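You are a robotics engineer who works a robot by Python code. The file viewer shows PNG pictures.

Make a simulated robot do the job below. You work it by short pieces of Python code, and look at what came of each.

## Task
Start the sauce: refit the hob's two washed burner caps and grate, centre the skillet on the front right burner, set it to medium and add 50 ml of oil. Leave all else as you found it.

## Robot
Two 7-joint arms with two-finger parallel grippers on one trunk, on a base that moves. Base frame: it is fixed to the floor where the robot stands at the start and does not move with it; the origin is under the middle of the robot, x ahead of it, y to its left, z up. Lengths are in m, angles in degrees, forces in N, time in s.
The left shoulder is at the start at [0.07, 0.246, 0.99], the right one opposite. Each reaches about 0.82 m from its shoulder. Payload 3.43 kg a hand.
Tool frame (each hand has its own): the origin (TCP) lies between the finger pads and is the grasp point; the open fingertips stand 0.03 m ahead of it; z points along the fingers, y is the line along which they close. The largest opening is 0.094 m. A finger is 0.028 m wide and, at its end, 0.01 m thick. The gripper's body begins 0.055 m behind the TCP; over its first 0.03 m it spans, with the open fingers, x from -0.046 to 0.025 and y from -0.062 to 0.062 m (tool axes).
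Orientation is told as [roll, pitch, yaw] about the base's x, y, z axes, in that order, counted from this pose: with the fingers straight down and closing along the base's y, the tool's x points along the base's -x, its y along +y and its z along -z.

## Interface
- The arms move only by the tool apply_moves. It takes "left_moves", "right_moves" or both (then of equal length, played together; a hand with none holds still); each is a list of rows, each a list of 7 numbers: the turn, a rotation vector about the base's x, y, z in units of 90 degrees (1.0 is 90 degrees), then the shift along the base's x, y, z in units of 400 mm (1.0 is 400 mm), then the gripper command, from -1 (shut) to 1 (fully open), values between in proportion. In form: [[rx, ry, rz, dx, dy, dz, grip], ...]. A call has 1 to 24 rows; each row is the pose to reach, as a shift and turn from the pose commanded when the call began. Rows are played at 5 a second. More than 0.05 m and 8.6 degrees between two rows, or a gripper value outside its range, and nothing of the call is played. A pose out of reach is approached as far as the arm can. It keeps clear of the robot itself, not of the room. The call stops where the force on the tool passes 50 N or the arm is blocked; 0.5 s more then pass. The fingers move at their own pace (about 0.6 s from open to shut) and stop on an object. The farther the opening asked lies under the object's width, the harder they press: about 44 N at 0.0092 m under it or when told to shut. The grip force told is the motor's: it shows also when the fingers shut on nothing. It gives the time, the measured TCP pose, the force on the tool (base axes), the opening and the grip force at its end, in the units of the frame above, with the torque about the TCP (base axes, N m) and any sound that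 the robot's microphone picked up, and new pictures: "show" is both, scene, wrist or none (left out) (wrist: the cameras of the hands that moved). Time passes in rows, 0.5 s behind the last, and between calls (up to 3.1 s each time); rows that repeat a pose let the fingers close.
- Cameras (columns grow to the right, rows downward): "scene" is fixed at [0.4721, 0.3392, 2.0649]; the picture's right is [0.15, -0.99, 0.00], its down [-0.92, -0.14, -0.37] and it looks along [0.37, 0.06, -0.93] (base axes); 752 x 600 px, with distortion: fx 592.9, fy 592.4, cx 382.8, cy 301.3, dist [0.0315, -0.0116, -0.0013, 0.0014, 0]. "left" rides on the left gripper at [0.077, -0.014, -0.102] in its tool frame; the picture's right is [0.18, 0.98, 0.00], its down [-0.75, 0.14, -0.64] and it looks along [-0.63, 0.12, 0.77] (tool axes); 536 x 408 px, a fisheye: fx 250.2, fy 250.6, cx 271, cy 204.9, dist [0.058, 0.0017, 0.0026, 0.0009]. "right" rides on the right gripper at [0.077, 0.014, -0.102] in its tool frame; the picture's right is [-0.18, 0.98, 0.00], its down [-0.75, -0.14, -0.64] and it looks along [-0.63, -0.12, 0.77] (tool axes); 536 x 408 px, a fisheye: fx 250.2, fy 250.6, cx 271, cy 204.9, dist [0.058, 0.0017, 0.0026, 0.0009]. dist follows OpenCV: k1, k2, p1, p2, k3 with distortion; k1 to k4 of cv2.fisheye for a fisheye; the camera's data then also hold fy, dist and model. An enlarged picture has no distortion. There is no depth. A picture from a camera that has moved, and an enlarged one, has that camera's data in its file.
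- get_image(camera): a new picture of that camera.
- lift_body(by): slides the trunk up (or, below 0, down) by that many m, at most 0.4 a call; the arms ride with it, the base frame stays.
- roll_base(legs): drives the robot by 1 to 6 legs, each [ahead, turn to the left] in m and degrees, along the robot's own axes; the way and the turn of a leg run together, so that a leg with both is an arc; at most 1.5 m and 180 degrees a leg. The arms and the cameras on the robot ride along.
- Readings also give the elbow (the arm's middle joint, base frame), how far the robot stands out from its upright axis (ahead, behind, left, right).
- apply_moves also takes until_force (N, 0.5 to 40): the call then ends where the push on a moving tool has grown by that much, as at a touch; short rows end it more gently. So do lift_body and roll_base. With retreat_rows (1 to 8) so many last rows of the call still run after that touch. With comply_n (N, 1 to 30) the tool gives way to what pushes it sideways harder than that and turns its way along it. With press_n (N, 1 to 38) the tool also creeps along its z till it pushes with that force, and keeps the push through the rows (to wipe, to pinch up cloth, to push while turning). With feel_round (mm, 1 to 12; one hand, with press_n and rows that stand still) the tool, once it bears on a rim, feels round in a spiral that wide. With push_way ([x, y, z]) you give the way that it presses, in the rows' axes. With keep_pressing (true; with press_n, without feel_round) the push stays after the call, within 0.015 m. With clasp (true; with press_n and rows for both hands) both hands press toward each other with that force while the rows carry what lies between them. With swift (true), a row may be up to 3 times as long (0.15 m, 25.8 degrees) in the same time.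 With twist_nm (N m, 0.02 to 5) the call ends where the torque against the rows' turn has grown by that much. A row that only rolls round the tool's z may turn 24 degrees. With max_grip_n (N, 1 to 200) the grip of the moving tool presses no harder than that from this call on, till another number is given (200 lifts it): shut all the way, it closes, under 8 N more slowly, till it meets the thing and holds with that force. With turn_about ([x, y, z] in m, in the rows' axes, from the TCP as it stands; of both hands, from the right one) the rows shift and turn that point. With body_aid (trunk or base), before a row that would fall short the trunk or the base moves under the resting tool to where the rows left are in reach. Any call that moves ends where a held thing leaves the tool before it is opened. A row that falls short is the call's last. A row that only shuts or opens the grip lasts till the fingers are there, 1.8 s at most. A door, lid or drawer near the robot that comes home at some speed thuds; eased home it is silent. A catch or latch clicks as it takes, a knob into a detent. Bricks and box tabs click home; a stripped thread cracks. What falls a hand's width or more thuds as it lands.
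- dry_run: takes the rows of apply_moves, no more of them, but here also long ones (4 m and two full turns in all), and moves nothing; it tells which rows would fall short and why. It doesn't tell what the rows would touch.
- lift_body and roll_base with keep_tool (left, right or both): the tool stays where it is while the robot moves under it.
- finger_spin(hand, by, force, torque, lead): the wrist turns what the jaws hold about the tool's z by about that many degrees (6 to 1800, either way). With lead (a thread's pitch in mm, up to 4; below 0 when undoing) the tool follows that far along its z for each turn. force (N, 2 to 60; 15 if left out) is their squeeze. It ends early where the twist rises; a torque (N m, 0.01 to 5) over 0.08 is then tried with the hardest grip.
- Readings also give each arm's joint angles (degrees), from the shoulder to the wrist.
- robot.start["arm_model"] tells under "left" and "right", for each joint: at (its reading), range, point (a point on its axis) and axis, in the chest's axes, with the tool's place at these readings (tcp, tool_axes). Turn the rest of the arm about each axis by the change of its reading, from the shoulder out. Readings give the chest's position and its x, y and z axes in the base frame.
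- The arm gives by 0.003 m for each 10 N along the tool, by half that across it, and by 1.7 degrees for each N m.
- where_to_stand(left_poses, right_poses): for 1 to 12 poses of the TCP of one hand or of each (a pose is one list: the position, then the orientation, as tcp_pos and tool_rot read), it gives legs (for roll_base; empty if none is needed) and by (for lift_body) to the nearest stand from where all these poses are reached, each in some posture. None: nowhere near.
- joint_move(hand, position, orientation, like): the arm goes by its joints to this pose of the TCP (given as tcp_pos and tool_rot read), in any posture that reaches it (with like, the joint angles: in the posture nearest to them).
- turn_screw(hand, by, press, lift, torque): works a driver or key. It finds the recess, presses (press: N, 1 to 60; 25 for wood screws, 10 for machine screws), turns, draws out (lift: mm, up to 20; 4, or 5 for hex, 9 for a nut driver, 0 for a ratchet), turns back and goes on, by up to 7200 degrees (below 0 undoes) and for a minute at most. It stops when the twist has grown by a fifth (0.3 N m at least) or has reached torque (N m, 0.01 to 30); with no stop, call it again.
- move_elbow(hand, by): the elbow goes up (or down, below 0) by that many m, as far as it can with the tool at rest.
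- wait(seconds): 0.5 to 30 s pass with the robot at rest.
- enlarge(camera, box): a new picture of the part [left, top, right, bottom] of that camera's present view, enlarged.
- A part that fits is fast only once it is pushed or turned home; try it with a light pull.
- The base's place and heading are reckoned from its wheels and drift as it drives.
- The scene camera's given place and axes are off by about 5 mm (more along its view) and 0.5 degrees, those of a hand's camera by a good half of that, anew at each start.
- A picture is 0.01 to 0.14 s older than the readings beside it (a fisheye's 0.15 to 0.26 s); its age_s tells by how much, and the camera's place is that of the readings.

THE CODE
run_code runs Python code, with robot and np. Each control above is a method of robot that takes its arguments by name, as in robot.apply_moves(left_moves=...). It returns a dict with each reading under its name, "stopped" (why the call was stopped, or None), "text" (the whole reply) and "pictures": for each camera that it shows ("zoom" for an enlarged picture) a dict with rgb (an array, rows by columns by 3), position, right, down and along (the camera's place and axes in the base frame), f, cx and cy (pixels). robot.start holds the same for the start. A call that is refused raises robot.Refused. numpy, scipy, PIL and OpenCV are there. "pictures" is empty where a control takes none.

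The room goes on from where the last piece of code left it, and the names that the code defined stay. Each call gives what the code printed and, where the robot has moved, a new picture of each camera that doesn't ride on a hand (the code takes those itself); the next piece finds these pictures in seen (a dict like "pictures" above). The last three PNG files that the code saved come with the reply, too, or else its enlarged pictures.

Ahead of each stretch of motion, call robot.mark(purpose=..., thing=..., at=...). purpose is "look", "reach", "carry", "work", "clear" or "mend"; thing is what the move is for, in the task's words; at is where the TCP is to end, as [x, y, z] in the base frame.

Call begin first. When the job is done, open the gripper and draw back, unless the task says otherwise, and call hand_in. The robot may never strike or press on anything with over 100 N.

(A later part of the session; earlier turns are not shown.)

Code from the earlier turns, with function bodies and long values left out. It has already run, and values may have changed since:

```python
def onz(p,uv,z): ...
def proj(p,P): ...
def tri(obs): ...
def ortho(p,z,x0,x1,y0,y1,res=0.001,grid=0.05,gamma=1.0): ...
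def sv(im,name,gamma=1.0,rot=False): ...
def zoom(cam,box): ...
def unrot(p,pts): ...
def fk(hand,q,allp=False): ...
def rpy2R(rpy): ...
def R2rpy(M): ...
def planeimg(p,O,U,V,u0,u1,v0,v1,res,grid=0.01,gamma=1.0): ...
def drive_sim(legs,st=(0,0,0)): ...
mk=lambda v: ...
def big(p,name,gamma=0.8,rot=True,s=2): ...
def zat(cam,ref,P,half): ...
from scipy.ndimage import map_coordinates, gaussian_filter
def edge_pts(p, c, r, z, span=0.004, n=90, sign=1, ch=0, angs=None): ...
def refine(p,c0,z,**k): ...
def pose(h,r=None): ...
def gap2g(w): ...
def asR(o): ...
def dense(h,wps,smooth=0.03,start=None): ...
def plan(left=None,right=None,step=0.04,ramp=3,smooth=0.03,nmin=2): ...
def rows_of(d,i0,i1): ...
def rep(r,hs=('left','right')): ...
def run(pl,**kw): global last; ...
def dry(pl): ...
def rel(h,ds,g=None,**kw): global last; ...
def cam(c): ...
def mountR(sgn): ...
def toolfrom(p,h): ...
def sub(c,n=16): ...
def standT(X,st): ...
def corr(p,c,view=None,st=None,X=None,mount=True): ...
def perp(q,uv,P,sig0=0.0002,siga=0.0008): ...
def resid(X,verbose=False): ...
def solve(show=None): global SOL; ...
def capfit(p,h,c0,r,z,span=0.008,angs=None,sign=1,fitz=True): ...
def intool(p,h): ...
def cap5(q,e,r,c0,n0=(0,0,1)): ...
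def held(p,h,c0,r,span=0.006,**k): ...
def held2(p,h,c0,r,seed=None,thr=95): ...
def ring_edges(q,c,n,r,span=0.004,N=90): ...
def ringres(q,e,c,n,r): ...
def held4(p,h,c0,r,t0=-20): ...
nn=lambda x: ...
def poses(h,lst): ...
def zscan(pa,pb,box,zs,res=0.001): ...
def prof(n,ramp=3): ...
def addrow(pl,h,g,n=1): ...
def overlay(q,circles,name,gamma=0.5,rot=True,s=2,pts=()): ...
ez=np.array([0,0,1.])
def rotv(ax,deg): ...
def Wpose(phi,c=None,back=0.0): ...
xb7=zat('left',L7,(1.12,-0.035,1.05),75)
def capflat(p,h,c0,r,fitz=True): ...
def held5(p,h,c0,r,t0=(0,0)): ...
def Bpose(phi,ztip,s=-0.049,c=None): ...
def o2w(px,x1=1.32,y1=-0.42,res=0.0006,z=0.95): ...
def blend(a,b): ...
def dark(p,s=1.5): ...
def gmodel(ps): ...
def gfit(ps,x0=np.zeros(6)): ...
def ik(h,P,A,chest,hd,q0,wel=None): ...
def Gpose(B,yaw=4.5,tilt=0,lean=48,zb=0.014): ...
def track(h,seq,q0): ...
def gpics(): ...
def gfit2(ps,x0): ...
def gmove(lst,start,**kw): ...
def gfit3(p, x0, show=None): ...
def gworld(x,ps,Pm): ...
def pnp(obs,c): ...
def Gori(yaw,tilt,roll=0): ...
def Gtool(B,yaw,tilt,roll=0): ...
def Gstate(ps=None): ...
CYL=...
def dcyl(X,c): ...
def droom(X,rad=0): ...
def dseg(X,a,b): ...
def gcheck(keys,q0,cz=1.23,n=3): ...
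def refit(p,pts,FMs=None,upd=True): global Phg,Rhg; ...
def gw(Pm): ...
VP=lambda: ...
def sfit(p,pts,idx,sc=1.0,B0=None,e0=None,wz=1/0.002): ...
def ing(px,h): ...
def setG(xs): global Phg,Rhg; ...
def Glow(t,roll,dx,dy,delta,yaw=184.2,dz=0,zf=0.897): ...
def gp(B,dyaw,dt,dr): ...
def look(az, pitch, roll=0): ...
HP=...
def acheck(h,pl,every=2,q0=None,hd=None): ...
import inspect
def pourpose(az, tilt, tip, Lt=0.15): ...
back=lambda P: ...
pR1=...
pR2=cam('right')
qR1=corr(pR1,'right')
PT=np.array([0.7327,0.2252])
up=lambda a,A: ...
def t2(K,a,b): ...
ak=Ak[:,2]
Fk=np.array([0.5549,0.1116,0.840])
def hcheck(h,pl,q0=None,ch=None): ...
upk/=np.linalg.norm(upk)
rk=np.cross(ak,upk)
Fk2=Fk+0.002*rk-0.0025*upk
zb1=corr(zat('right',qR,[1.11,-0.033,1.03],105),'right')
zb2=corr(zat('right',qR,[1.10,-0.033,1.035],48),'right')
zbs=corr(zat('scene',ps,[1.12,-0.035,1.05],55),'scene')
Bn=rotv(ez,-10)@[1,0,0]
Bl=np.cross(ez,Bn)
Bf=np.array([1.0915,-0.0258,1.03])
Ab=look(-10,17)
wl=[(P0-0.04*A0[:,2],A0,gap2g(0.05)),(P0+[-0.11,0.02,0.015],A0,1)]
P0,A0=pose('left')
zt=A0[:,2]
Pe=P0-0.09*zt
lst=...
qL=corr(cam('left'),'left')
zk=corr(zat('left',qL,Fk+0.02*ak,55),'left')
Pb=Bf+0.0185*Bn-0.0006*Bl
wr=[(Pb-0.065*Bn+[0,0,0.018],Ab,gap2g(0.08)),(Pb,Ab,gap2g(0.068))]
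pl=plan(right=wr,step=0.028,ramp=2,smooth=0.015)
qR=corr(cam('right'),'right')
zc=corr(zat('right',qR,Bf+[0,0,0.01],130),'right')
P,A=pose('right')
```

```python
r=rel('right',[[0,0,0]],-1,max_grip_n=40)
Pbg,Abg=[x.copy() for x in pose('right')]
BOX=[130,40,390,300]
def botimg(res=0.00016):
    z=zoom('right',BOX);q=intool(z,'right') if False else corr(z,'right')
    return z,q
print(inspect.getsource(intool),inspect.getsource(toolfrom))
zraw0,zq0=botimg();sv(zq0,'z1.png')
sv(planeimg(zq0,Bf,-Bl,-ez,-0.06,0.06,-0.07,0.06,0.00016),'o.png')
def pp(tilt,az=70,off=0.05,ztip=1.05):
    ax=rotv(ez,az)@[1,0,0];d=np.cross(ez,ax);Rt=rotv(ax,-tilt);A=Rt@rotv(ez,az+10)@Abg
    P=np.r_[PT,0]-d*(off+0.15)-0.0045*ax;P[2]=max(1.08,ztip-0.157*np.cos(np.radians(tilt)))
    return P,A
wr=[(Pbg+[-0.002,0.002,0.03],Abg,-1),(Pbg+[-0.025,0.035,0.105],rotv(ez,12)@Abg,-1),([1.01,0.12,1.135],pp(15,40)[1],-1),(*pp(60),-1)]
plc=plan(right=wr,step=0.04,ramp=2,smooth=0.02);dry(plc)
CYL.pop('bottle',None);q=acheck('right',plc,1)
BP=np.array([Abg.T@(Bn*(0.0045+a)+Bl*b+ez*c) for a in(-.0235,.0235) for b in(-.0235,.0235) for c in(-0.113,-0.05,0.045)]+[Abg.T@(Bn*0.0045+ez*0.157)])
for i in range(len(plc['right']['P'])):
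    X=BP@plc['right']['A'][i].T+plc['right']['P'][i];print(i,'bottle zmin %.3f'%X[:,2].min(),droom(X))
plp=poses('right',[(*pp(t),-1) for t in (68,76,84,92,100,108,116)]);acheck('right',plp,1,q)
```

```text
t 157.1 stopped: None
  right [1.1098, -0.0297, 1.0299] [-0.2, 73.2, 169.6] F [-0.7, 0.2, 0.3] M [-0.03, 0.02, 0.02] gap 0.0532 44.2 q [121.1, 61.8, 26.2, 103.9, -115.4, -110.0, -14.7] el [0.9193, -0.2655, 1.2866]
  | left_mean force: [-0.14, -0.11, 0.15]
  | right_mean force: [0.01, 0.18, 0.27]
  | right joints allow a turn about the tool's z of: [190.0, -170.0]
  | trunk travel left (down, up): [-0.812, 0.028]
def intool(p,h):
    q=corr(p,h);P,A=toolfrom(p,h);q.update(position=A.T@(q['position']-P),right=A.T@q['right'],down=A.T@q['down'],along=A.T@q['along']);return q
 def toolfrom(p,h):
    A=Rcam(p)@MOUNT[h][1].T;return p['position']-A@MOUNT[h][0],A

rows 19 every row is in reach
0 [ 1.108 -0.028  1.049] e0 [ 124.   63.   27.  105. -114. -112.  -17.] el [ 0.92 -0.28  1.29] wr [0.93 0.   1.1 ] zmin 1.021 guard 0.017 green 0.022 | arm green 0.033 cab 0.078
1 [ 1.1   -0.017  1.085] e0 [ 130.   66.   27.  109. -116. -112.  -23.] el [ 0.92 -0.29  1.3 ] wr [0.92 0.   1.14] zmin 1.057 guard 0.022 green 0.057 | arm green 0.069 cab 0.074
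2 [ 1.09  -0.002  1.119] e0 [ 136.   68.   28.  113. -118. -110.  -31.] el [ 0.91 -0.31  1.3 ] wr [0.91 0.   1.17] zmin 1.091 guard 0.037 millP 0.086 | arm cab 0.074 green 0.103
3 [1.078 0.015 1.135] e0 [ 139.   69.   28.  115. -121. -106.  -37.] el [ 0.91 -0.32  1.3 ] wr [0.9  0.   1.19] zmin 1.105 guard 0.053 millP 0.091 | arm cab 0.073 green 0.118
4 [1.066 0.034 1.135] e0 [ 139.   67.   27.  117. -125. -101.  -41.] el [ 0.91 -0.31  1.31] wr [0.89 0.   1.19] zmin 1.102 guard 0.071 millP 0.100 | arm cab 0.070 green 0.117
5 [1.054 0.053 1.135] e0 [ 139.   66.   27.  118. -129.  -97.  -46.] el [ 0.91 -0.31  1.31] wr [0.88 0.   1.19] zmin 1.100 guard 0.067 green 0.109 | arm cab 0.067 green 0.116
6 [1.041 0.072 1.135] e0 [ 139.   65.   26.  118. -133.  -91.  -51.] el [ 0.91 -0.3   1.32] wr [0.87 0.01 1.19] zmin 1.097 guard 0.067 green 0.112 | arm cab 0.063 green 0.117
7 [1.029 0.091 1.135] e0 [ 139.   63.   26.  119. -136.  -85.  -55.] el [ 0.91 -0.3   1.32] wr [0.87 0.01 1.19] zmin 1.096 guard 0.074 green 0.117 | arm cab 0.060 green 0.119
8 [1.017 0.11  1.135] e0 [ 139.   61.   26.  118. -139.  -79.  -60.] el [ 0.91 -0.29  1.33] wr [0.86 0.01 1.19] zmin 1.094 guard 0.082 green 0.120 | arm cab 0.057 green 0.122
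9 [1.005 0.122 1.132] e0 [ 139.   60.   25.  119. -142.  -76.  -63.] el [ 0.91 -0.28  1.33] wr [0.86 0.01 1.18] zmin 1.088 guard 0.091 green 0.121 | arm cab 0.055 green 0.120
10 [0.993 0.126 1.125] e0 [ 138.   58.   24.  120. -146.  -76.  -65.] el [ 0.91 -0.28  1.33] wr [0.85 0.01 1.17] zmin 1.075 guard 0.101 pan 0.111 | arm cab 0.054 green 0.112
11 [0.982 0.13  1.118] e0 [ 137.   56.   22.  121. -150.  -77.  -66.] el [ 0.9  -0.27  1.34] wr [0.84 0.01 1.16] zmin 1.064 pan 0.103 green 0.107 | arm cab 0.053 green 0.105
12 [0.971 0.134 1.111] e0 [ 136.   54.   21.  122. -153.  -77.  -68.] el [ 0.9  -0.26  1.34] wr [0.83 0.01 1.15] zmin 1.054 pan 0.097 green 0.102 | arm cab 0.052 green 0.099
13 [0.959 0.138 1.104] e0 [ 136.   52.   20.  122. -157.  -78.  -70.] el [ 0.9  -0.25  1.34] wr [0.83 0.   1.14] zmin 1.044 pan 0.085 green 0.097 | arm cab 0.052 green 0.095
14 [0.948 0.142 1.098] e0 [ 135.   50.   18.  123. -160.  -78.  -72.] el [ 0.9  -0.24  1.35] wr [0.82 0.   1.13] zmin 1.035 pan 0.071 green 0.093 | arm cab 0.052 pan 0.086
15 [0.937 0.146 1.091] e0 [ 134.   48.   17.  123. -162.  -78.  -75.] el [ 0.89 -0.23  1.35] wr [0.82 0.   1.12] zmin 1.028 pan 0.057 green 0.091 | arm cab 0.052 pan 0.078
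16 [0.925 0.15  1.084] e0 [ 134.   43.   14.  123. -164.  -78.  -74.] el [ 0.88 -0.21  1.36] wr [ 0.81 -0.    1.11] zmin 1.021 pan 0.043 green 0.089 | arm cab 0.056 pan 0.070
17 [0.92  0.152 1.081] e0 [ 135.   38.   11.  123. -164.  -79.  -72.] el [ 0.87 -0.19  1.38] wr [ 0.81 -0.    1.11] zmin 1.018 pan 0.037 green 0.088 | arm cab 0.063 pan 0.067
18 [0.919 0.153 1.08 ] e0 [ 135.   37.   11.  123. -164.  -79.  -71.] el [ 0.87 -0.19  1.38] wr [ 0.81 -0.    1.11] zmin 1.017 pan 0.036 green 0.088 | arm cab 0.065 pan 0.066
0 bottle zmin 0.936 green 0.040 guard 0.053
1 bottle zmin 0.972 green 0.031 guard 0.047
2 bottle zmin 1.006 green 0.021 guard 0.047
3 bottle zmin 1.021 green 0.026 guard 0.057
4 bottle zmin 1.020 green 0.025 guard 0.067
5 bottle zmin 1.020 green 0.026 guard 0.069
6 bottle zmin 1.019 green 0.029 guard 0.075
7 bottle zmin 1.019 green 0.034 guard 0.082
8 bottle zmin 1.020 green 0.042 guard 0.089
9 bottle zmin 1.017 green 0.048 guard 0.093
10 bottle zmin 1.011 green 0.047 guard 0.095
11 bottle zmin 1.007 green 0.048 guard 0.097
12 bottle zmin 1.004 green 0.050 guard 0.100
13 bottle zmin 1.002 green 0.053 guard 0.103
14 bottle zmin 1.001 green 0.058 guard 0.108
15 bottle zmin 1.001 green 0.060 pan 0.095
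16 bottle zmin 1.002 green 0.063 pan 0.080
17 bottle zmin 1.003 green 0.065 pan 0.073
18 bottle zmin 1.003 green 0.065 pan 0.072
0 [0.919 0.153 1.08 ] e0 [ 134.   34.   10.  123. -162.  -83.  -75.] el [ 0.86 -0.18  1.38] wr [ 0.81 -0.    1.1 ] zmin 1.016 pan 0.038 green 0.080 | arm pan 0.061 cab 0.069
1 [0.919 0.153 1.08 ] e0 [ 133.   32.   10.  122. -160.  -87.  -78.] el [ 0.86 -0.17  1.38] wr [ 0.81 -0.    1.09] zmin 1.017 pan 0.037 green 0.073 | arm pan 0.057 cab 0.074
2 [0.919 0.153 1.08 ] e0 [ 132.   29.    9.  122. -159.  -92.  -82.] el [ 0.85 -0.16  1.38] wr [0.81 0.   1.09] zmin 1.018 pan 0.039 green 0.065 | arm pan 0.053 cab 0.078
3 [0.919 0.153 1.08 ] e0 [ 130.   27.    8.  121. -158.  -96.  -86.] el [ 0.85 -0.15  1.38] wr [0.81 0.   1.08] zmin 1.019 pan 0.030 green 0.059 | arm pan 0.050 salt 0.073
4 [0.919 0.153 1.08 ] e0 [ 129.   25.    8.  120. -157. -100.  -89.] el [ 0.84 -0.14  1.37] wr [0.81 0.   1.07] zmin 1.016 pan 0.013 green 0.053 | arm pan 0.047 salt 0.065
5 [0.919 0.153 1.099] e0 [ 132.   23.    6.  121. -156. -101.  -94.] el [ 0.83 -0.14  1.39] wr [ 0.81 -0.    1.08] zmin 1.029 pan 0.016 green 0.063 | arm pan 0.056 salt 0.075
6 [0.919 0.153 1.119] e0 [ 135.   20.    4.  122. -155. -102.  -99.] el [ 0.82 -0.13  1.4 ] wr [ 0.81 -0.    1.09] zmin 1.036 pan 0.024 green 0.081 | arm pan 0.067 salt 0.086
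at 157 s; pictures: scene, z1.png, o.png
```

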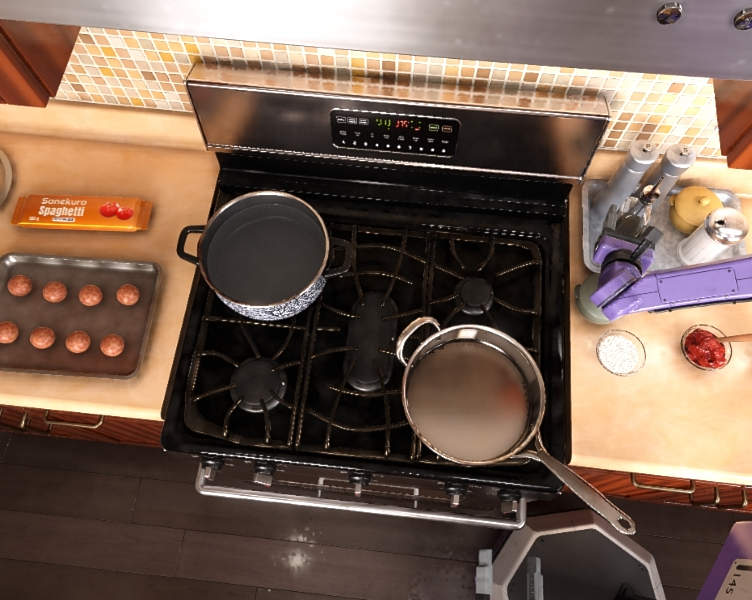

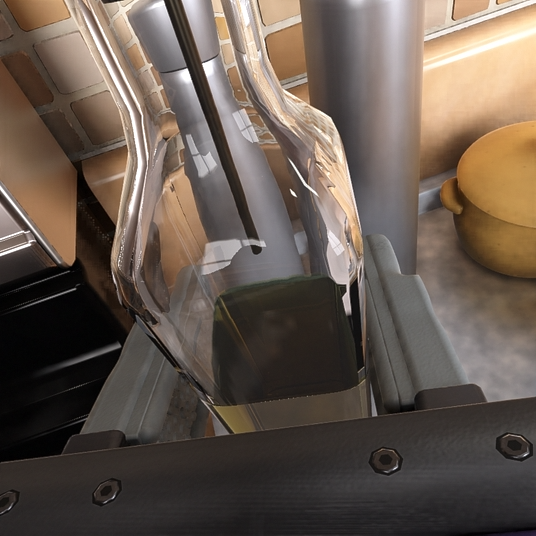

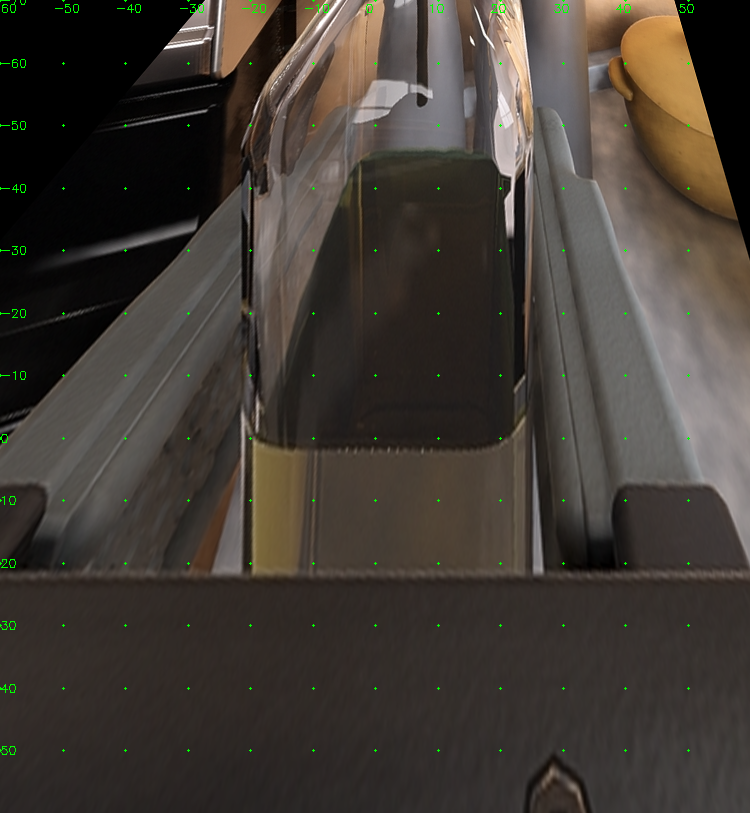

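```python
def pp(tilt,az=62,off=0.045,ztip=1.055):
    ax=rotv(ez,az)@[1,0,0];d=np.cross(ez,ax);Rt=rotv(ax,-tilt);A=Rt@rotv(ez,az+10)@Abg
    P=np.r_[PT,0]-d*(off+0.15)+0.003*ax;P[2]=max(1.10,ztip-0.157*np.cos(np.radians(tilt)))
    return P,A
wr=[(Pbg+[-0.002,0.002,0.03],Abg,-1),(Pbg+[-0.022,0.035,0.105],rotv(ez,12)@Abg,-1),([1.01,0.115,1.135],pp(15,38)[1],-1),(*pp(55),-1)]
plc=plan(right=wr,step=0.042,ramp=3,smooth=0.02);dry(plc)
q=acheck('right',plc,3)
plp=poses('right',[(*pp(t),-1) for t in (68,76,84,92,100,108,116)]);acheck('right',plp,1,q)
d=plc['right'];pla=poses('right',[(d['P'][i],d['A'][i],-1) for i in range(1,len(d['P']),2)]+[(*pp(t),-1) for t in (60,68,76,84,92,100,108,116,124)]);dry(pla)
print(HP)
```

```text
rows 18 every row is in reach
2 [ 1.096 -0.008  1.106] e0 [ 134.   67.   27.  111. -118. -110.  -28.] el [ 0.92 -0.3   1.3 ] wr [0.91 0.   1.16] zmin 1.078 guard 0.029 green 0.078 | arm cab 0.074 green 0.090
5 [1.057 0.049 1.135] e0 [ 139.   66.   27.  117. -128.  -98.  -45.] el [ 0.91 -0.31  1.31] wr [0.88 0.   1.19] zmin 1.100 guard 0.068 green 0.108 | arm cab 0.067 green 0.116
8 [1.015 0.108 1.135] e0 [ 139.   61.   26.  119. -138.  -81.  -59.] el [ 0.91 -0.29  1.33] wr [0.86 0.01 1.19] zmin 1.094 guard 0.084 green 0.121 | arm cab 0.057 green 0.123
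11 [0.968 0.124 1.121] e0 [ 138.   55.   23.  123. -145.  -82.  -66.] el [ 0.9  -0.26  1.34] wr [0.82 0.01 1.16] zmin 1.066 pan 0.099 green 0.110 | arm cab 0.052 pan 0.113
14 [0.921 0.133 1.105] e0 [ 136.   48.   20.  127. -150.  -86.  -74.] el [ 0.89 -0.23  1.36] wr [ 0.79 -0.    1.14] zmin 1.044 pan 0.063 green 0.106 | arm cab 0.052 pan 0.086
17 [0.906 0.136 1.1  ] e0 [ 136.   45.   19.  128. -151.  -86.  -77.] el [ 0.89 -0.22  1.36] wr [ 0.78 -0.    1.13] zmin 1.038 pan 0.051 green 0.107 | arm cab 0.054 pan 0.079
0 [0.906 0.136 1.1  ] e0 [ 134.   40.   18.  128. -149.  -93.  -82.] el [ 0.88 -0.2   1.37] wr [ 0.78 -0.    1.12] zmin 1.036 pan 0.047 green 0.094 | arm cab 0.059 pan 0.070
1 [0.906 0.136 1.1  ] e0 [ 133.   38.   17.  127. -148.  -97.  -86.] el [ 0.87 -0.19  1.37] wr [0.77 0.   1.11] zmin 1.037 pan 0.047 green 0.087 | arm cab 0.063 pan 0.066
2 [0.906 0.136 1.1  ] e0 [ 132.   35.   16.  126. -147. -100.  -89.] el [ 0.87 -0.18  1.37] wr [0.77 0.   1.11] zmin 1.038 pan 0.045 green 0.081 | arm pan 0.061 cab 0.067
3 [0.906 0.136 1.1  ] e0 [ 131.   33.   15.  126. -146. -104.  -92.] el [ 0.86 -0.17  1.37] wr [0.77 0.   1.1 ] zmin 1.039 pan 0.046 green 0.077 | arm pan 0.057 cab 0.072
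4 [0.906 0.136 1.1  ] e0 [ 131.   30.   14.  125. -145. -107.  -96.] el [ 0.86 -0.16  1.37] wr [0.77 0.   1.09] zmin 1.036 pan 0.033 green 0.075 | arm pan 0.053 cab 0.076
5 [0.906 0.136 1.104] e0 [ 131.   28.   13.  125. -145. -110. -100.] el [ 0.85 -0.15  1.38] wr [0.77 0.   1.09] zmin 1.034 pan 0.021 green 0.077 | arm pan 0.053 cab 0.082
6 [0.906 0.136 1.124] e0 [ 134.   26.   10.  126. -144. -110. -105.] el [ 0.84 -0.15  1.39] wr [ 0.78 -0.    1.1 ] zmin 1.041 pan 0.026 green 0.096 | arm pan 0.065 cab 0.092
rows 18 every row is in reach
[[-0.014 -0.06   0.03 ]
 [-0.014 -0.06  -0.02 ]
 [-0.014  0.06   0.03 ]
 [-0.014  0.06  -0.02 ]
 [ 0.014 -0.06   0.03 ]
 [ 0.014 -0.06  -0.02 ]
 [ 0.014  0.06   0.03 ]
 [ 0.014  0.06  -0.02 ]
 [-0.046 -0.055 -0.055]
 [-0.046 -0.055 -0.11 ]
 [-0.046  0.055 -0.055]
 [-0.046  0.055 -0.11 ]
 [ 0.025 -0.055 -0.055]
 [ 0.025 -0.055 -0.11 ]
 [ 0.025  0.055 -0.055]
 [ 0.025  0.055 -0.11 ]
 [ 0.095 -0.03  -0.09 ]
 [ 0.095 -0.03  -0.125]
 [ 0.095  0.03  -0.09 ]
 [ 0.095  0.03  -0.125]]
at 157 s; pictures: scene
```

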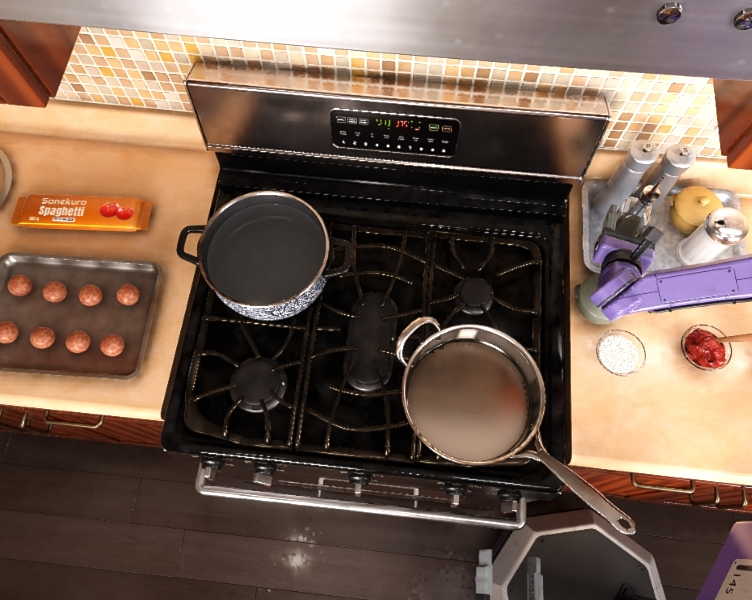

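```python
robot.mark(purpose='carry',thing='oil bottle',at=[float(x) for x in pp(55)[0]])
r=run(plc)
Ob=Abg.T@(Bf-Pbg);Ub=Abg.T@(-Bl);Vb=Abg.T@(-ez);Nb=Abg.T@Bn
def face(z):
    return planeimg(intool(z,'right'),Ob,Ub,Vb,-0.04,0.04,-0.08,0.035,0.00016)
zraw1=zoom('right',BOX);sv(zraw1,'z1.png')
sv(np.hstack([face(zraw0),face(zraw1)]),'o.png')
ps=corr(cam('scene'),'scene');zs1=corr(zat('scene',ps,[0.83,0.17,1.08],130),'scene');sv(zs1,'z2.png',0.8)
```

```text
rows 18
t 161.1 stopped: None
  right [0.9067, 0.1374, 1.0996] [78.1, 33.5, -48.8] F [0.7, -0.1, -4.5] M [0.08, 0.11, 0.01] gap 0.0532 44.1 q [135.9, 45.5, 19.0, 128.5, -151.4, -85.9, -77.5] el [0.8862, -0.2242, 1.3652]
  | right joints allow a turn about the tool's z of: [290.0, -140.0]
  | trunk travel left (down, up): [-0.812, 0.028]
at 161 s; pictures: scene, z1.png, o.png, z2.png
```

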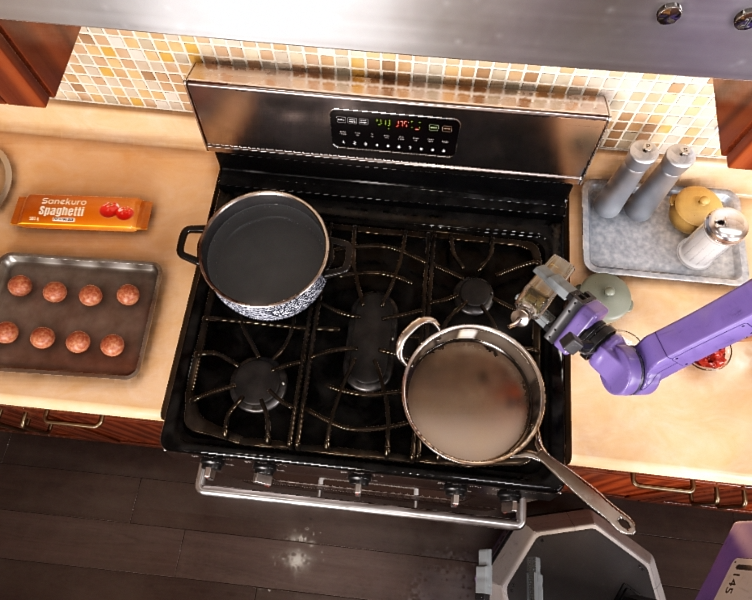

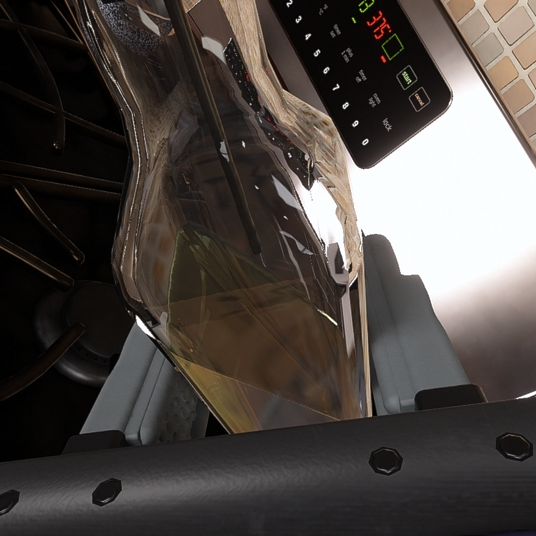

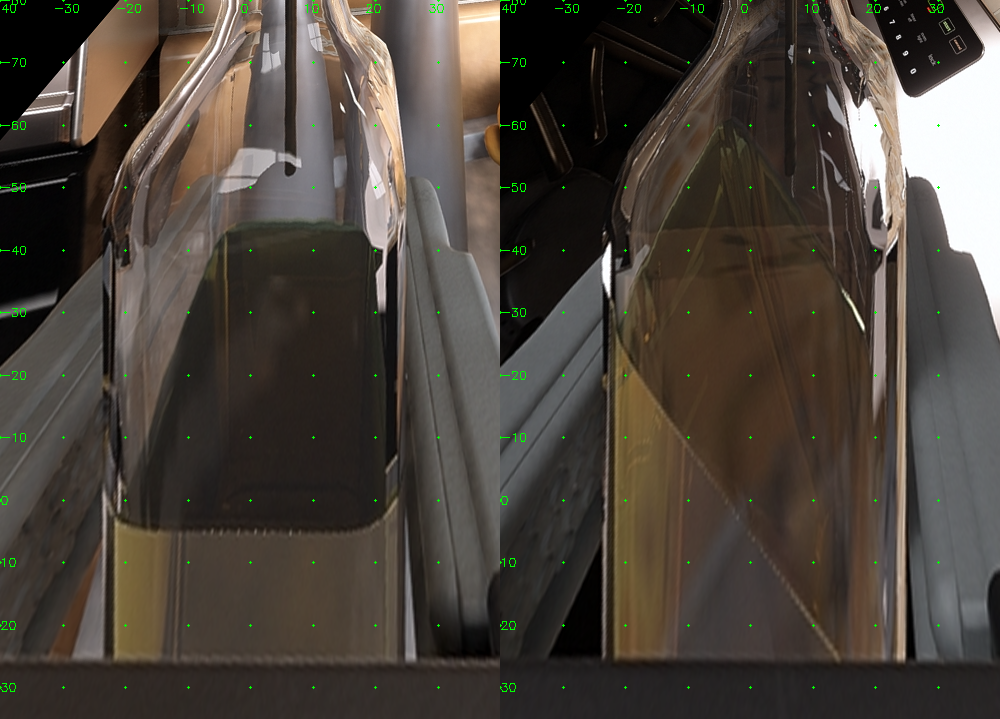

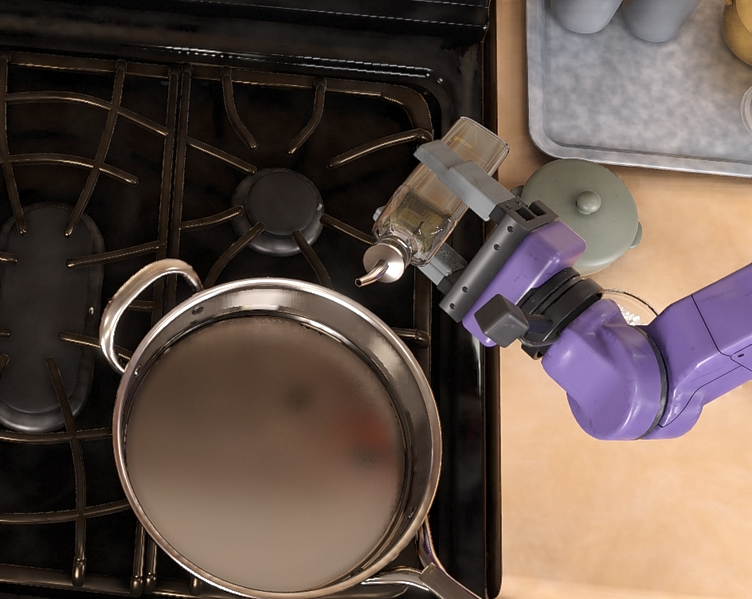

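```python
P1,A1=pose('right')
T=A1@Abg.T
w=lambda X:P1+T@(np.array(X)-Pbg)
zsp=corr(zoom('scene',[490,295,550,345]),'scene');sv(zsp,'z1.png',0.8)
def inbottle(q,dP=np.zeros(3)):
    q=dict(q);q.update(position=Pbg+T.T@(q['position']+dP-P1),right=T.T@q['right'],down=T.T@q['down'],along=T.T@q['along']);return q
print(proj(zsp,w([1.115,-0.030,1.141])))
X7=corr(xb7,'left')
sv(planeimg(X7,[1.115,-0.03,1.141],-Bl,-ez,-0.04,0.04,-0.07,0.03,0.0002),'z2.png')
```

```text
[360.6462 258.7151]
at 161 s; pictures: z1.png, z2.png
```

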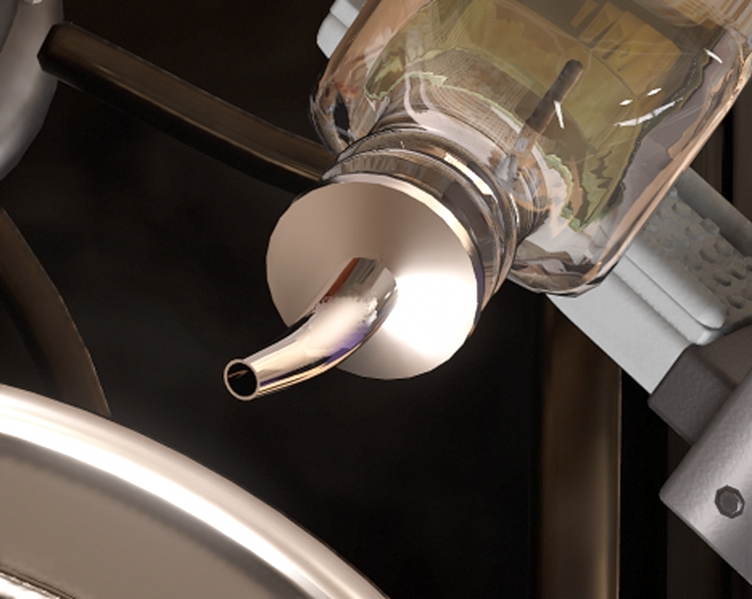

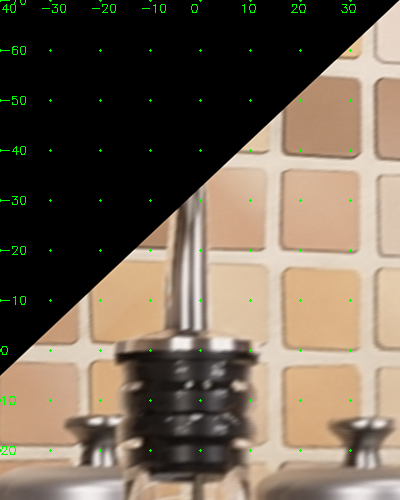

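```python
dP=np.array([0.0045,-0.003,0])
qa=inbottle(zsp,dP);qb=dict(zbs);qb['position']=zbs['position']+dP
base_,e1=tri([(qa,np.array([(370,280)],float)),(qb,np.array([(456,181)],float))])
tip_,e2=tri([(qa,np.array([(241,380)],float)),(qb,np.array([(515,101)],float))])
print(base_,e1,tip_,e2,'fwd,left,up',(tip_-base_)@Bn,(tip_-base_)@Bl,(tip_-base_)[2])
print('tip world',w(tip_),'bore mm',1000*33/zsp['f']*np.linalg.norm(w(tip_)-zsp['position']))
robot.mark(purpose='look',thing='oil bottle (weighing it before the pour)',at=[float(x) for x in P1])
last=robot.wait(seconds=8);rep(last);W0=last
```

```text
[ 1.1139 -0.0302  1.1391] [0.0029, 0.0029] [ 1.1185 -0.0319  1.1791] [0.0031, 0.0031] fwd,left,up 0.004795871454291641 -0.0009218344803201773 0.04002064820128903
tip world [0.8042 0.2033 1.1862] bore mm 4.35319331842531
t 169.1 stopped: None
  left [0.4542, 0.1035, 0.8536] [-75.2, 66.8, 107.2] F [0.0, -1.1, 0.2] M [-0.01, -0.02, 0.04] gap 0.0942 0.0 q [43.6, 61.2, 67.1, 114.0, -124.7, 45.8, 117.7] el [0.032, 0.1546, 1.1048]
  right [0.907, 0.1374, 1.0996] [78.1, 33.6, -48.7] F [0.2, 0.4, -5.5] M [0.06, 0.12, -0.02] gap 0.0532 43.5 q [135.9, 45.5, 19.0, 128.5, -151.4, -85.9, -77.4] el [0.8862, -0.2242, 1.3652]
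  | left_mean force: [-0.01, -0.06, 0.0]
  | right_mean force: [-0.04, 0.0, -4.62]
  | trunk travel left (down, up): [-0.812, 0.028]
at 169 s; pictures: scene
```

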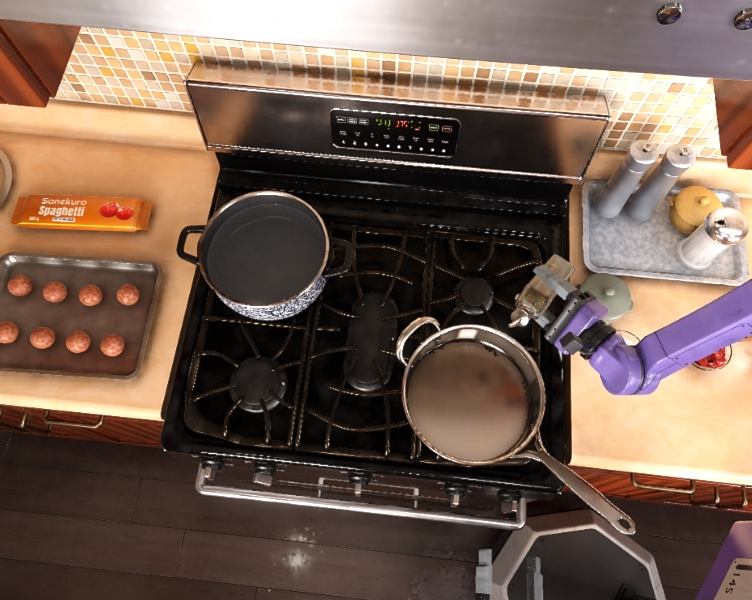

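```python
axp=rotv(ez,62)@[1,0,0]
def ppp(t):
    P,A=pp(t);return P-0.02*axp*np.clip((t-55)/30,0,1),A
def pour(nh,top=108):
    ts=list(np.linspace(55,top,8)[1:]);ts=ts+[top]*nh+ts[-2::-1]+[55]
    pl=poses('right',[(*ppp(t),-1) for t in ts]);pl['right']['P0'],pl['right']['A0']=ppp(55);return pl
pl=pour(6);txt=robot.dry_run(right_moves=rows_of(pl['right'],0,24))['text'];print(txt)
assert 'every row is in reach' in txt
robot.mark(purpose='work',thing='oil',at=[float(x) for x in ppp(108)[0]])
r=run(pl)
zraw2=zoom('right',BOX)
sv(np.hstack([face(zraw1),face(zraw2)]),'o.png',0.7)
ps=corr(cam('scene'),'scene');zs2=corr(zat('scene',ps,[0.80,0.19,1.05],130),'scene');sv(zs2,'z2.png',0.8)
```

```text
every row is in reach
rows 20
t 173.6 stopped: None
  right [0.9072, 0.1358, 1.0998] [78.2, 33.4, -48.6] F [0.2, -0.6, -5.3] M [0.08, 0.09, 0.0] gap 0.0532 43.8 q [136.0, 45.4, 18.8, 128.6, -151.5, -85.9, -77.4] el [0.8854, -0.2204, 1.3639]
  | right joints allow a turn about the tool's z of: [290.0, -140.0]
  | trunk travel left (down, up): [-0.812, 0.028]
at 174 s; pictures: scene, o.png, z2.png
```

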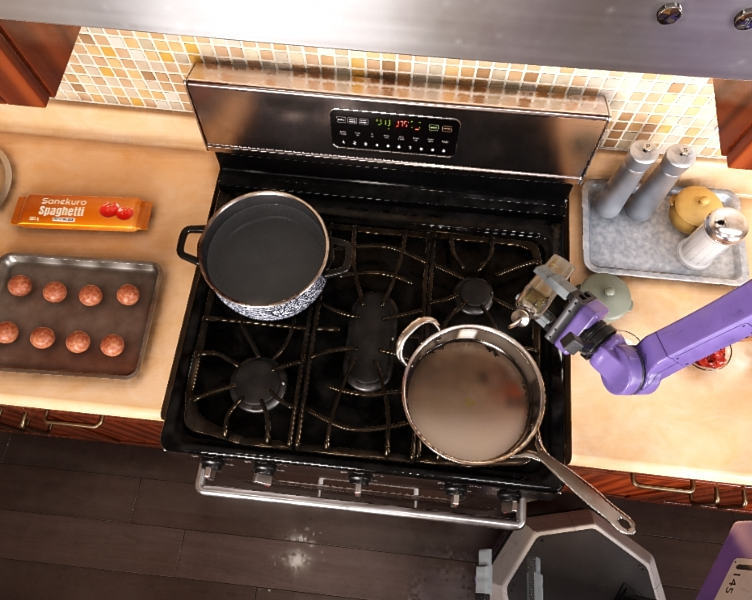

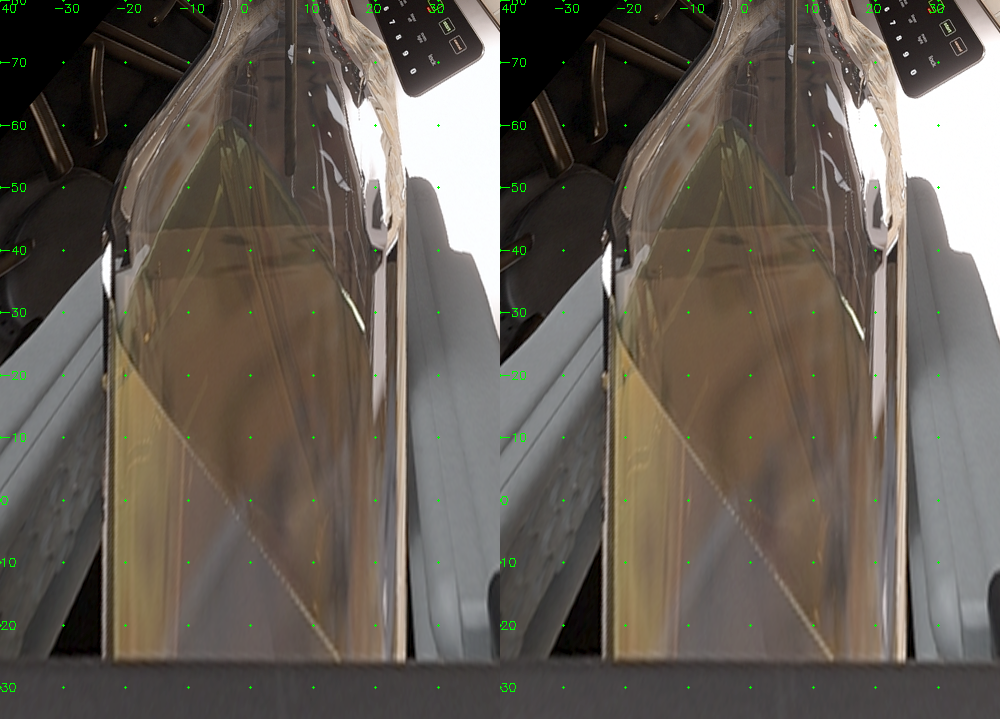

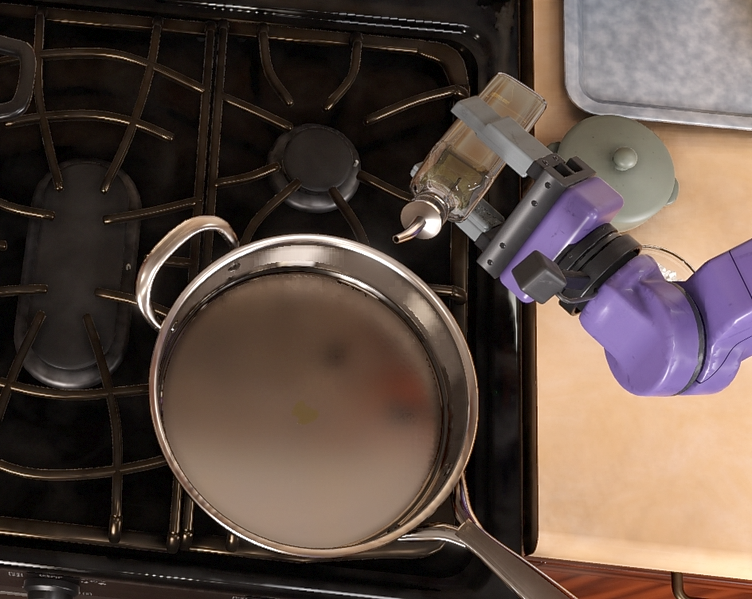

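```python
def panimg():
    ps=corr(cam('scene'),'scene');z=corr(zat('scene',ps,[PT[0],PT[1],0.943],75),'scene')
    return z
zp2=panimg();sv(ortho(zp2,0.943,PT[0]-0.125,PT[0]+0.125,PT[1]-0.125,PT[1]+0.125,0.0003,0.02,0.8),'z1.png')
def line(z,v0,slope=1.37,us=np.arange(-14,11,1.0),span=4):
    im=planeimg(intool(z,'right'),Ob,Ub,Vb,-0.04,0.04,-0.08,0.035,0.0001,grid=1).astype(float).sum(2)
    best=[]
    for dv in np.arange(-span,span,0.05):
        uu=np.linspace(us[0],us[-1],200);vv=v0+dv+slope*uu
        best.append(map_coordinates(im,[(vv+80)*10,(uu+40)*10],order=1).mean())
    b=np.array(best);b=gaussian_filter(b,2)-gaussian_filter(b,14);return v0-span+0.05*b.argmax(),b.max()
for z in (zraw1,zraw2):
    print([(s,)+tuple(np.round(line(z,6,s),2)) for s in (1.34,1.38,1.42,1.46,1.5)])
```

```text
[(1.34, np.float64(5.3), np.float64(8.24)), (1.38, np.float64(5.4), np.float64(18.46)), (1.42, np.float64(5.5), np.float64(18.16)), (1.46, np.float64(5.5), np.float64(7.34)), (1.5, np.float64(4.8), np.float64(5.73))]
[(1.34, np.float64(4.85), np.float64(7.43)), (1.38, np.float64(5.4), np.float64(7.43)), (1.42, np.float64(5.95), np.float64(18.65)), (1.46, np.float64(6.1), np.float64(26.74)), (1.5, np.float64(6.2), np.float64(20.04))]
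at 174 s; pictures: z1.png
```

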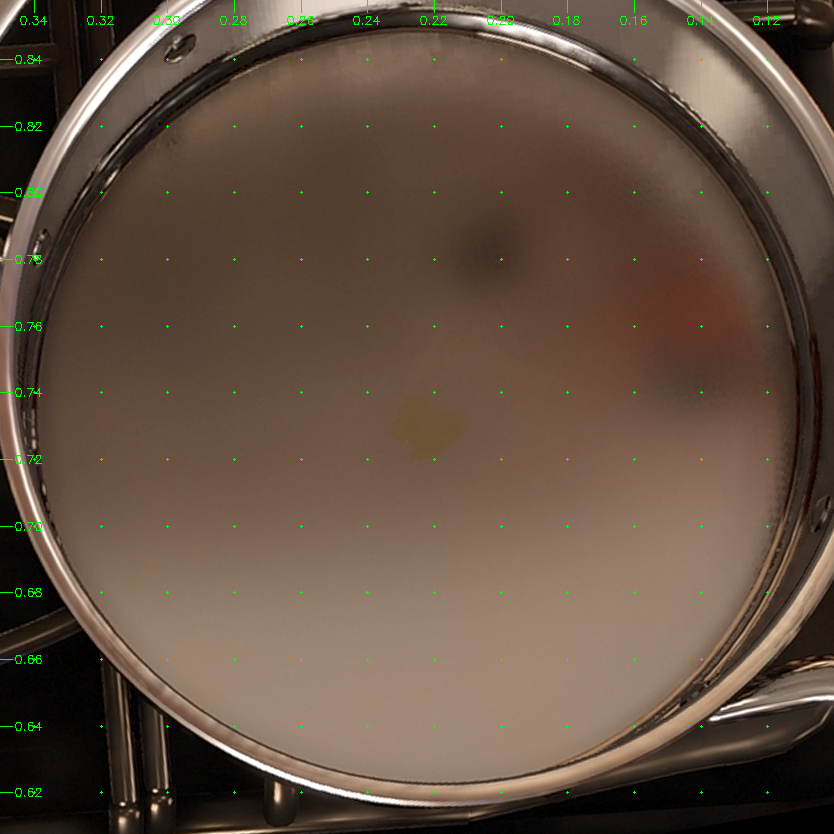

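```python
tipT=Abg.T@(tip_-Pbg);dpo=np.cross(ez,axp)
def pq(t):
    P,A=ppp(min(t,104))
    if t<=104: return P,A
    tip=P+A@tipT;A=pp(t)[1];f=(t-104)/46
    tip=tip+dpo*0.012*f
    return tip-A@tipT,A
for t in (90,104,125,150): P,A=pq(t);print(t,P,P+A@tipT)
ts=list(np.linspace(55,150,13)[1:])
pl=poses('right',[(*pq(t),-1) for t in ts]);pl['right']['P0'],pl['right']['A0']=pq(55)
dry(pl);acheck('right',pl,1);hcheck('right',pl)
```

```text
90 [0.8969 0.1186 1.1   ] [0.7693 0.1966 1.1007]
104 [0.8969 0.1186 1.1   ] [0.7731 0.1946 1.0646]
125 [0.8723 0.1317 1.1496] [0.7682 0.1971 1.0646]
150 [0.8247 0.157  1.1935] [0.7625 0.2002 1.0646]
rows 12 every row is in reach
0 [0.904 0.132 1.1  ] e0 [ 135.   43.   18.  129. -150.  -91.  -80.] el [ 0.88 -0.21  1.37] wr [ 0.77 -0.01  1.12] zmin 1.037 pan 0.048 green 0.098 | arm cab 0.056 pan 0.076
1 [0.901 0.127 1.1  ] e0 [ 135.   41.   17.  129. -149.  -96.  -83.] el [ 0.88 -0.2   1.37] wr [ 0.77 -0.01  1.12] zmin 1.036 pan 0.048 green 0.089 | arm cab 0.059 pan 0.073
2 [0.899 0.122 1.1  ] e0 [ 134.   39.   16.  130. -147. -101.  -86.] el [ 0.87 -0.19  1.37] wr [ 0.77 -0.01  1.11] zmin 1.037 pan 0.049 green 0.082 | arm cab 0.061 pan 0.071
3 [0.897 0.119 1.1  ] e0 [ 133.   37.   15.  130. -146. -105.  -89.] el [ 0.87 -0.18  1.37] wr [ 0.76 -0.02  1.1 ] zmin 1.039 pan 0.050 green 0.077 | arm cab 0.065 pan 0.068
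4 [0.897 0.119 1.1  ] e0 [ 132.   34.   14.  129. -145. -109.  -93.] el [ 0.87 -0.17  1.37] wr [ 0.76 -0.02  1.09] zmin 1.039 pan 0.045 green 0.073 | arm pan 0.065 cab 0.068
5 [0.897 0.119 1.1  ] e0 [ 131.   32.   13.  129. -145. -112.  -96.] el [ 0.86 -0.16  1.37] wr [ 0.76 -0.02  1.09] zmin 1.034 pan 0.029 green 0.071 | arm pan 0.062 cab 0.073
6 [0.891 0.122 1.116] e0 [ 133.   29.   13.  130. -143. -114. -101.] el [ 0.85 -0.16  1.39] wr [ 0.76 -0.01  1.1 ] zmin 1.043 pan 0.030 green 0.089 | arm pan 0.067 cab 0.081
7 [0.882 0.127 1.135] e0 [ 136.   26.   13.  131. -141. -115. -107.] el [ 0.84 -0.16  1.4 ] wr [ 0.75 -0.01  1.11] zmin 1.048 pan 0.034 green 0.113 | arm pan 0.073 cab 0.093
8 [0.87  0.133 1.152] e0 [ 138.   23.   13.  131. -138. -115. -113.] el [ 0.82 -0.15  1.41] wr [ 0.75 -0.01  1.12] zmin 1.053 pan 0.039 green 0.139 | arm pan 0.080 cab 0.108
9 [0.857 0.14  1.168] e0 [ 141.   19.   14.  132. -136. -116. -119.] el [ 0.8  -0.14  1.43] wr [ 0.74 -0.    1.13] zmin 1.058 pan 0.044 salt 0.156 | arm pan 0.086 cab 0.125
10 [0.842 0.148 1.182] e0 [ 142.   15.   14.  132. -134. -116. -125.] el [ 0.79 -0.14  1.44] wr [0.73 0.   1.14] zmin 1.063 pan 0.049 salt 0.171 | arm pan 0.092 cab 0.143
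11 [0.825 0.157 1.193] e0 [ 144.   11.   16.  132. -132. -115. -132.] el [ 0.77 -0.13  1.45] wr [0.72 0.01 1.15] zmin 1.068 pan 0.054 salt 0.187 | arm pan 0.097 cab 0.162
0 [0.904 0.132 1.1  ] e0 [ 135.   43.   18.  129. -150.  -91.  -80.] el [ 0.88 -0.21  1.37] wr [ 0.77 -0.01  1.12] handle 0.142 arm 0.132 pan 0.048
1 [0.901 0.127 1.1  ] e0 [ 135.   41.   17.  129. -149.  -96.  -83.] el [ 0.88 -0.2   1.37] wr [ 0.77 -0.01  1.12] handle 0.125 arm 0.126 pan 0.048
2 [0.899 0.122 1.1  ] e0 [ 134.   39.   16.  130. -147. -101.  -86.] el [ 0.87 -0.19  1.37] wr [ 0.77 -0.01  1.11] handle 0.110 arm 0.121 pan 0.049
3 [0.897 0.119 1.1  ] e0 [ 133.   37.   15.  130. -146. -105.  -89.] el [ 0.87 -0.18  1.37] wr [ 0.76 -0.02  1.1 ] handle 0.098 arm 0.117 pan 0.050
4 [0.897 0.119 1.1  ] e0 [ 132.   34.   14.  129. -145. -109.  -93.] el [ 0.87 -0.17  1.37] wr [ 0.76 -0.02  1.09] handle 0.091 arm 0.114 pan 0.045
5 [0.897 0.119 1.1  ] e0 [ 131.   32.   13.  129. -145. -112.  -96.] el [ 0.86 -0.16  1.37] wr [ 0.76 -0.02  1.09] handle 0.090 arm 0.112 pan 0.029
6 [0.891 0.122 1.116] e0 [ 133.   29.   13.  130. -143. -114. -101.] el [ 0.85 -0.16  1.39] wr [ 0.76 -0.01  1.1 ] handle 0.092 arm 0.111 pan 0.030
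7 [0.882 0.127 1.135] e0 [ 136.   26.   13.  131. -141. -115. -107.] el [ 0.84 -0.16  1.4 ] wr [ 0.75 -0.01  1.11] handle 0.094 arm 0.110 pan 0.034
8 [0.87  0.133 1.152] e0 [ 138.   23.   13.  131. -138. -115. -113.] el [ 0.82 -0.15  1.41] wr [ 0.75 -0.01  1.12] handle 0.096 arm 0.108 pan 0.039
9 [0.857 0.14  1.168] e0 [ 141.   19.   14.  132. -136. -116. -119.] el [ 0.8  -0.14  1.43] wr [ 0.74 -0.    1.13] handle 0.098 arm 0.106 pan 0.044
10 [0.842 0.148 1.182] e0 [ 142.   15.   14.  132. -134. -116. -125.] el [ 0.79 -0.14  1.44] wr [0.73 0.   1.14] handle 0.094 arm 0.102 pan 0.049
11 [0.825 0.157 1.193] e0 [ 144.   11.   16.  132. -132. -115. -132.] el [ 0.77 -0.13  1.45] wr [0.72 0.01 1.15] handle 0.089 arm 0.098 pan 0.054
at 174 s; pictures: scene
```

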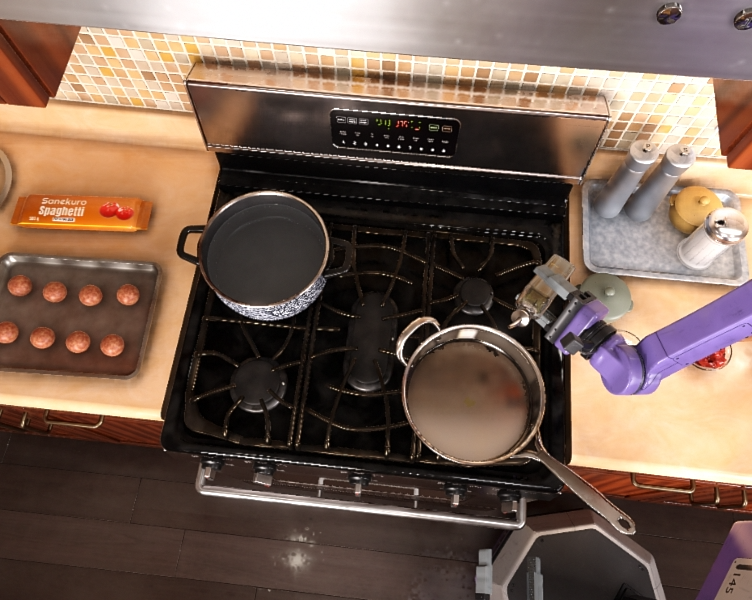

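```python
def tilt(t0,t1):
    n=int(np.ceil(abs(t1-t0)/8.4));ts=np.linspace(t0,t1,n+1)[1:]
    pl=poses('right',[(*pq(t),-1) for t in ts]);pl['right']['P0'],pl['right']['A0']=pq(t0);return pl
LOG=[]
def snap(t):
    P,A=pq(t);c=P+A@(Ob+0.0235*Nb+0.05*Vb)
    u,v=proj(ps,c);rb=robot.enlarge(camera='scene',box=[int(u-50),int(v-45),int(u+50),int(v+45)])
    u,v=proj(ps,np.r_[PT,0.943]);rp=robot.enlarge(camera='scene',box=[int(u-75),int(v-75),int(u+75),int(v+75)])
    e=dict(t=last['time_s'],tilt=t,pose=[x.copy() for x in pose('right')],zb=corr(rb['pictures']['zoom'],'scene'),zp=corr(rp['pictures']['zoom'],'scene'),tb=rb.get('time_s'),tp=rp.get('time_s'),txt=rb['text']);LOG.append(e);return e
robot.mark(purpose='work',thing='oil',at=[float(x) for x in pq(130)[0]])
r=run(tilt(55,130),show='both');r130=r
e=snap(130);print(e['tb'],e['tp'],e['txt'])
sv(e['zb'],'z1.png',0.8);sv(e['zp'],'z2.png',0.8);big(r['pictures']['right'],'r0.png',0.7,rot=False)
```

```text
rows 9
t 176.0 stopped: None
  right [0.866, 0.1346, 1.1609] [103.4, -38.0, -49.5] F [0.0, 0.0, -4.4] M [-0.01, 0.0, 0.01] gap 0.0532 44.2 q [140.4, 21.1, 12.4, 132.3, -137.1, -115.4, -115.7] el [0.8101, -0.1462, 1.4236]
  | right joints allow a turn about the tool's z of: [320.0, -80.0]
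  | trunk travel left (down, up): [-0.812, 0.028]
None None 6.67 times; it has an f, cx and cy of its own
at 177 s; pictures: scene, z1.png, z2.png, r0.png
```

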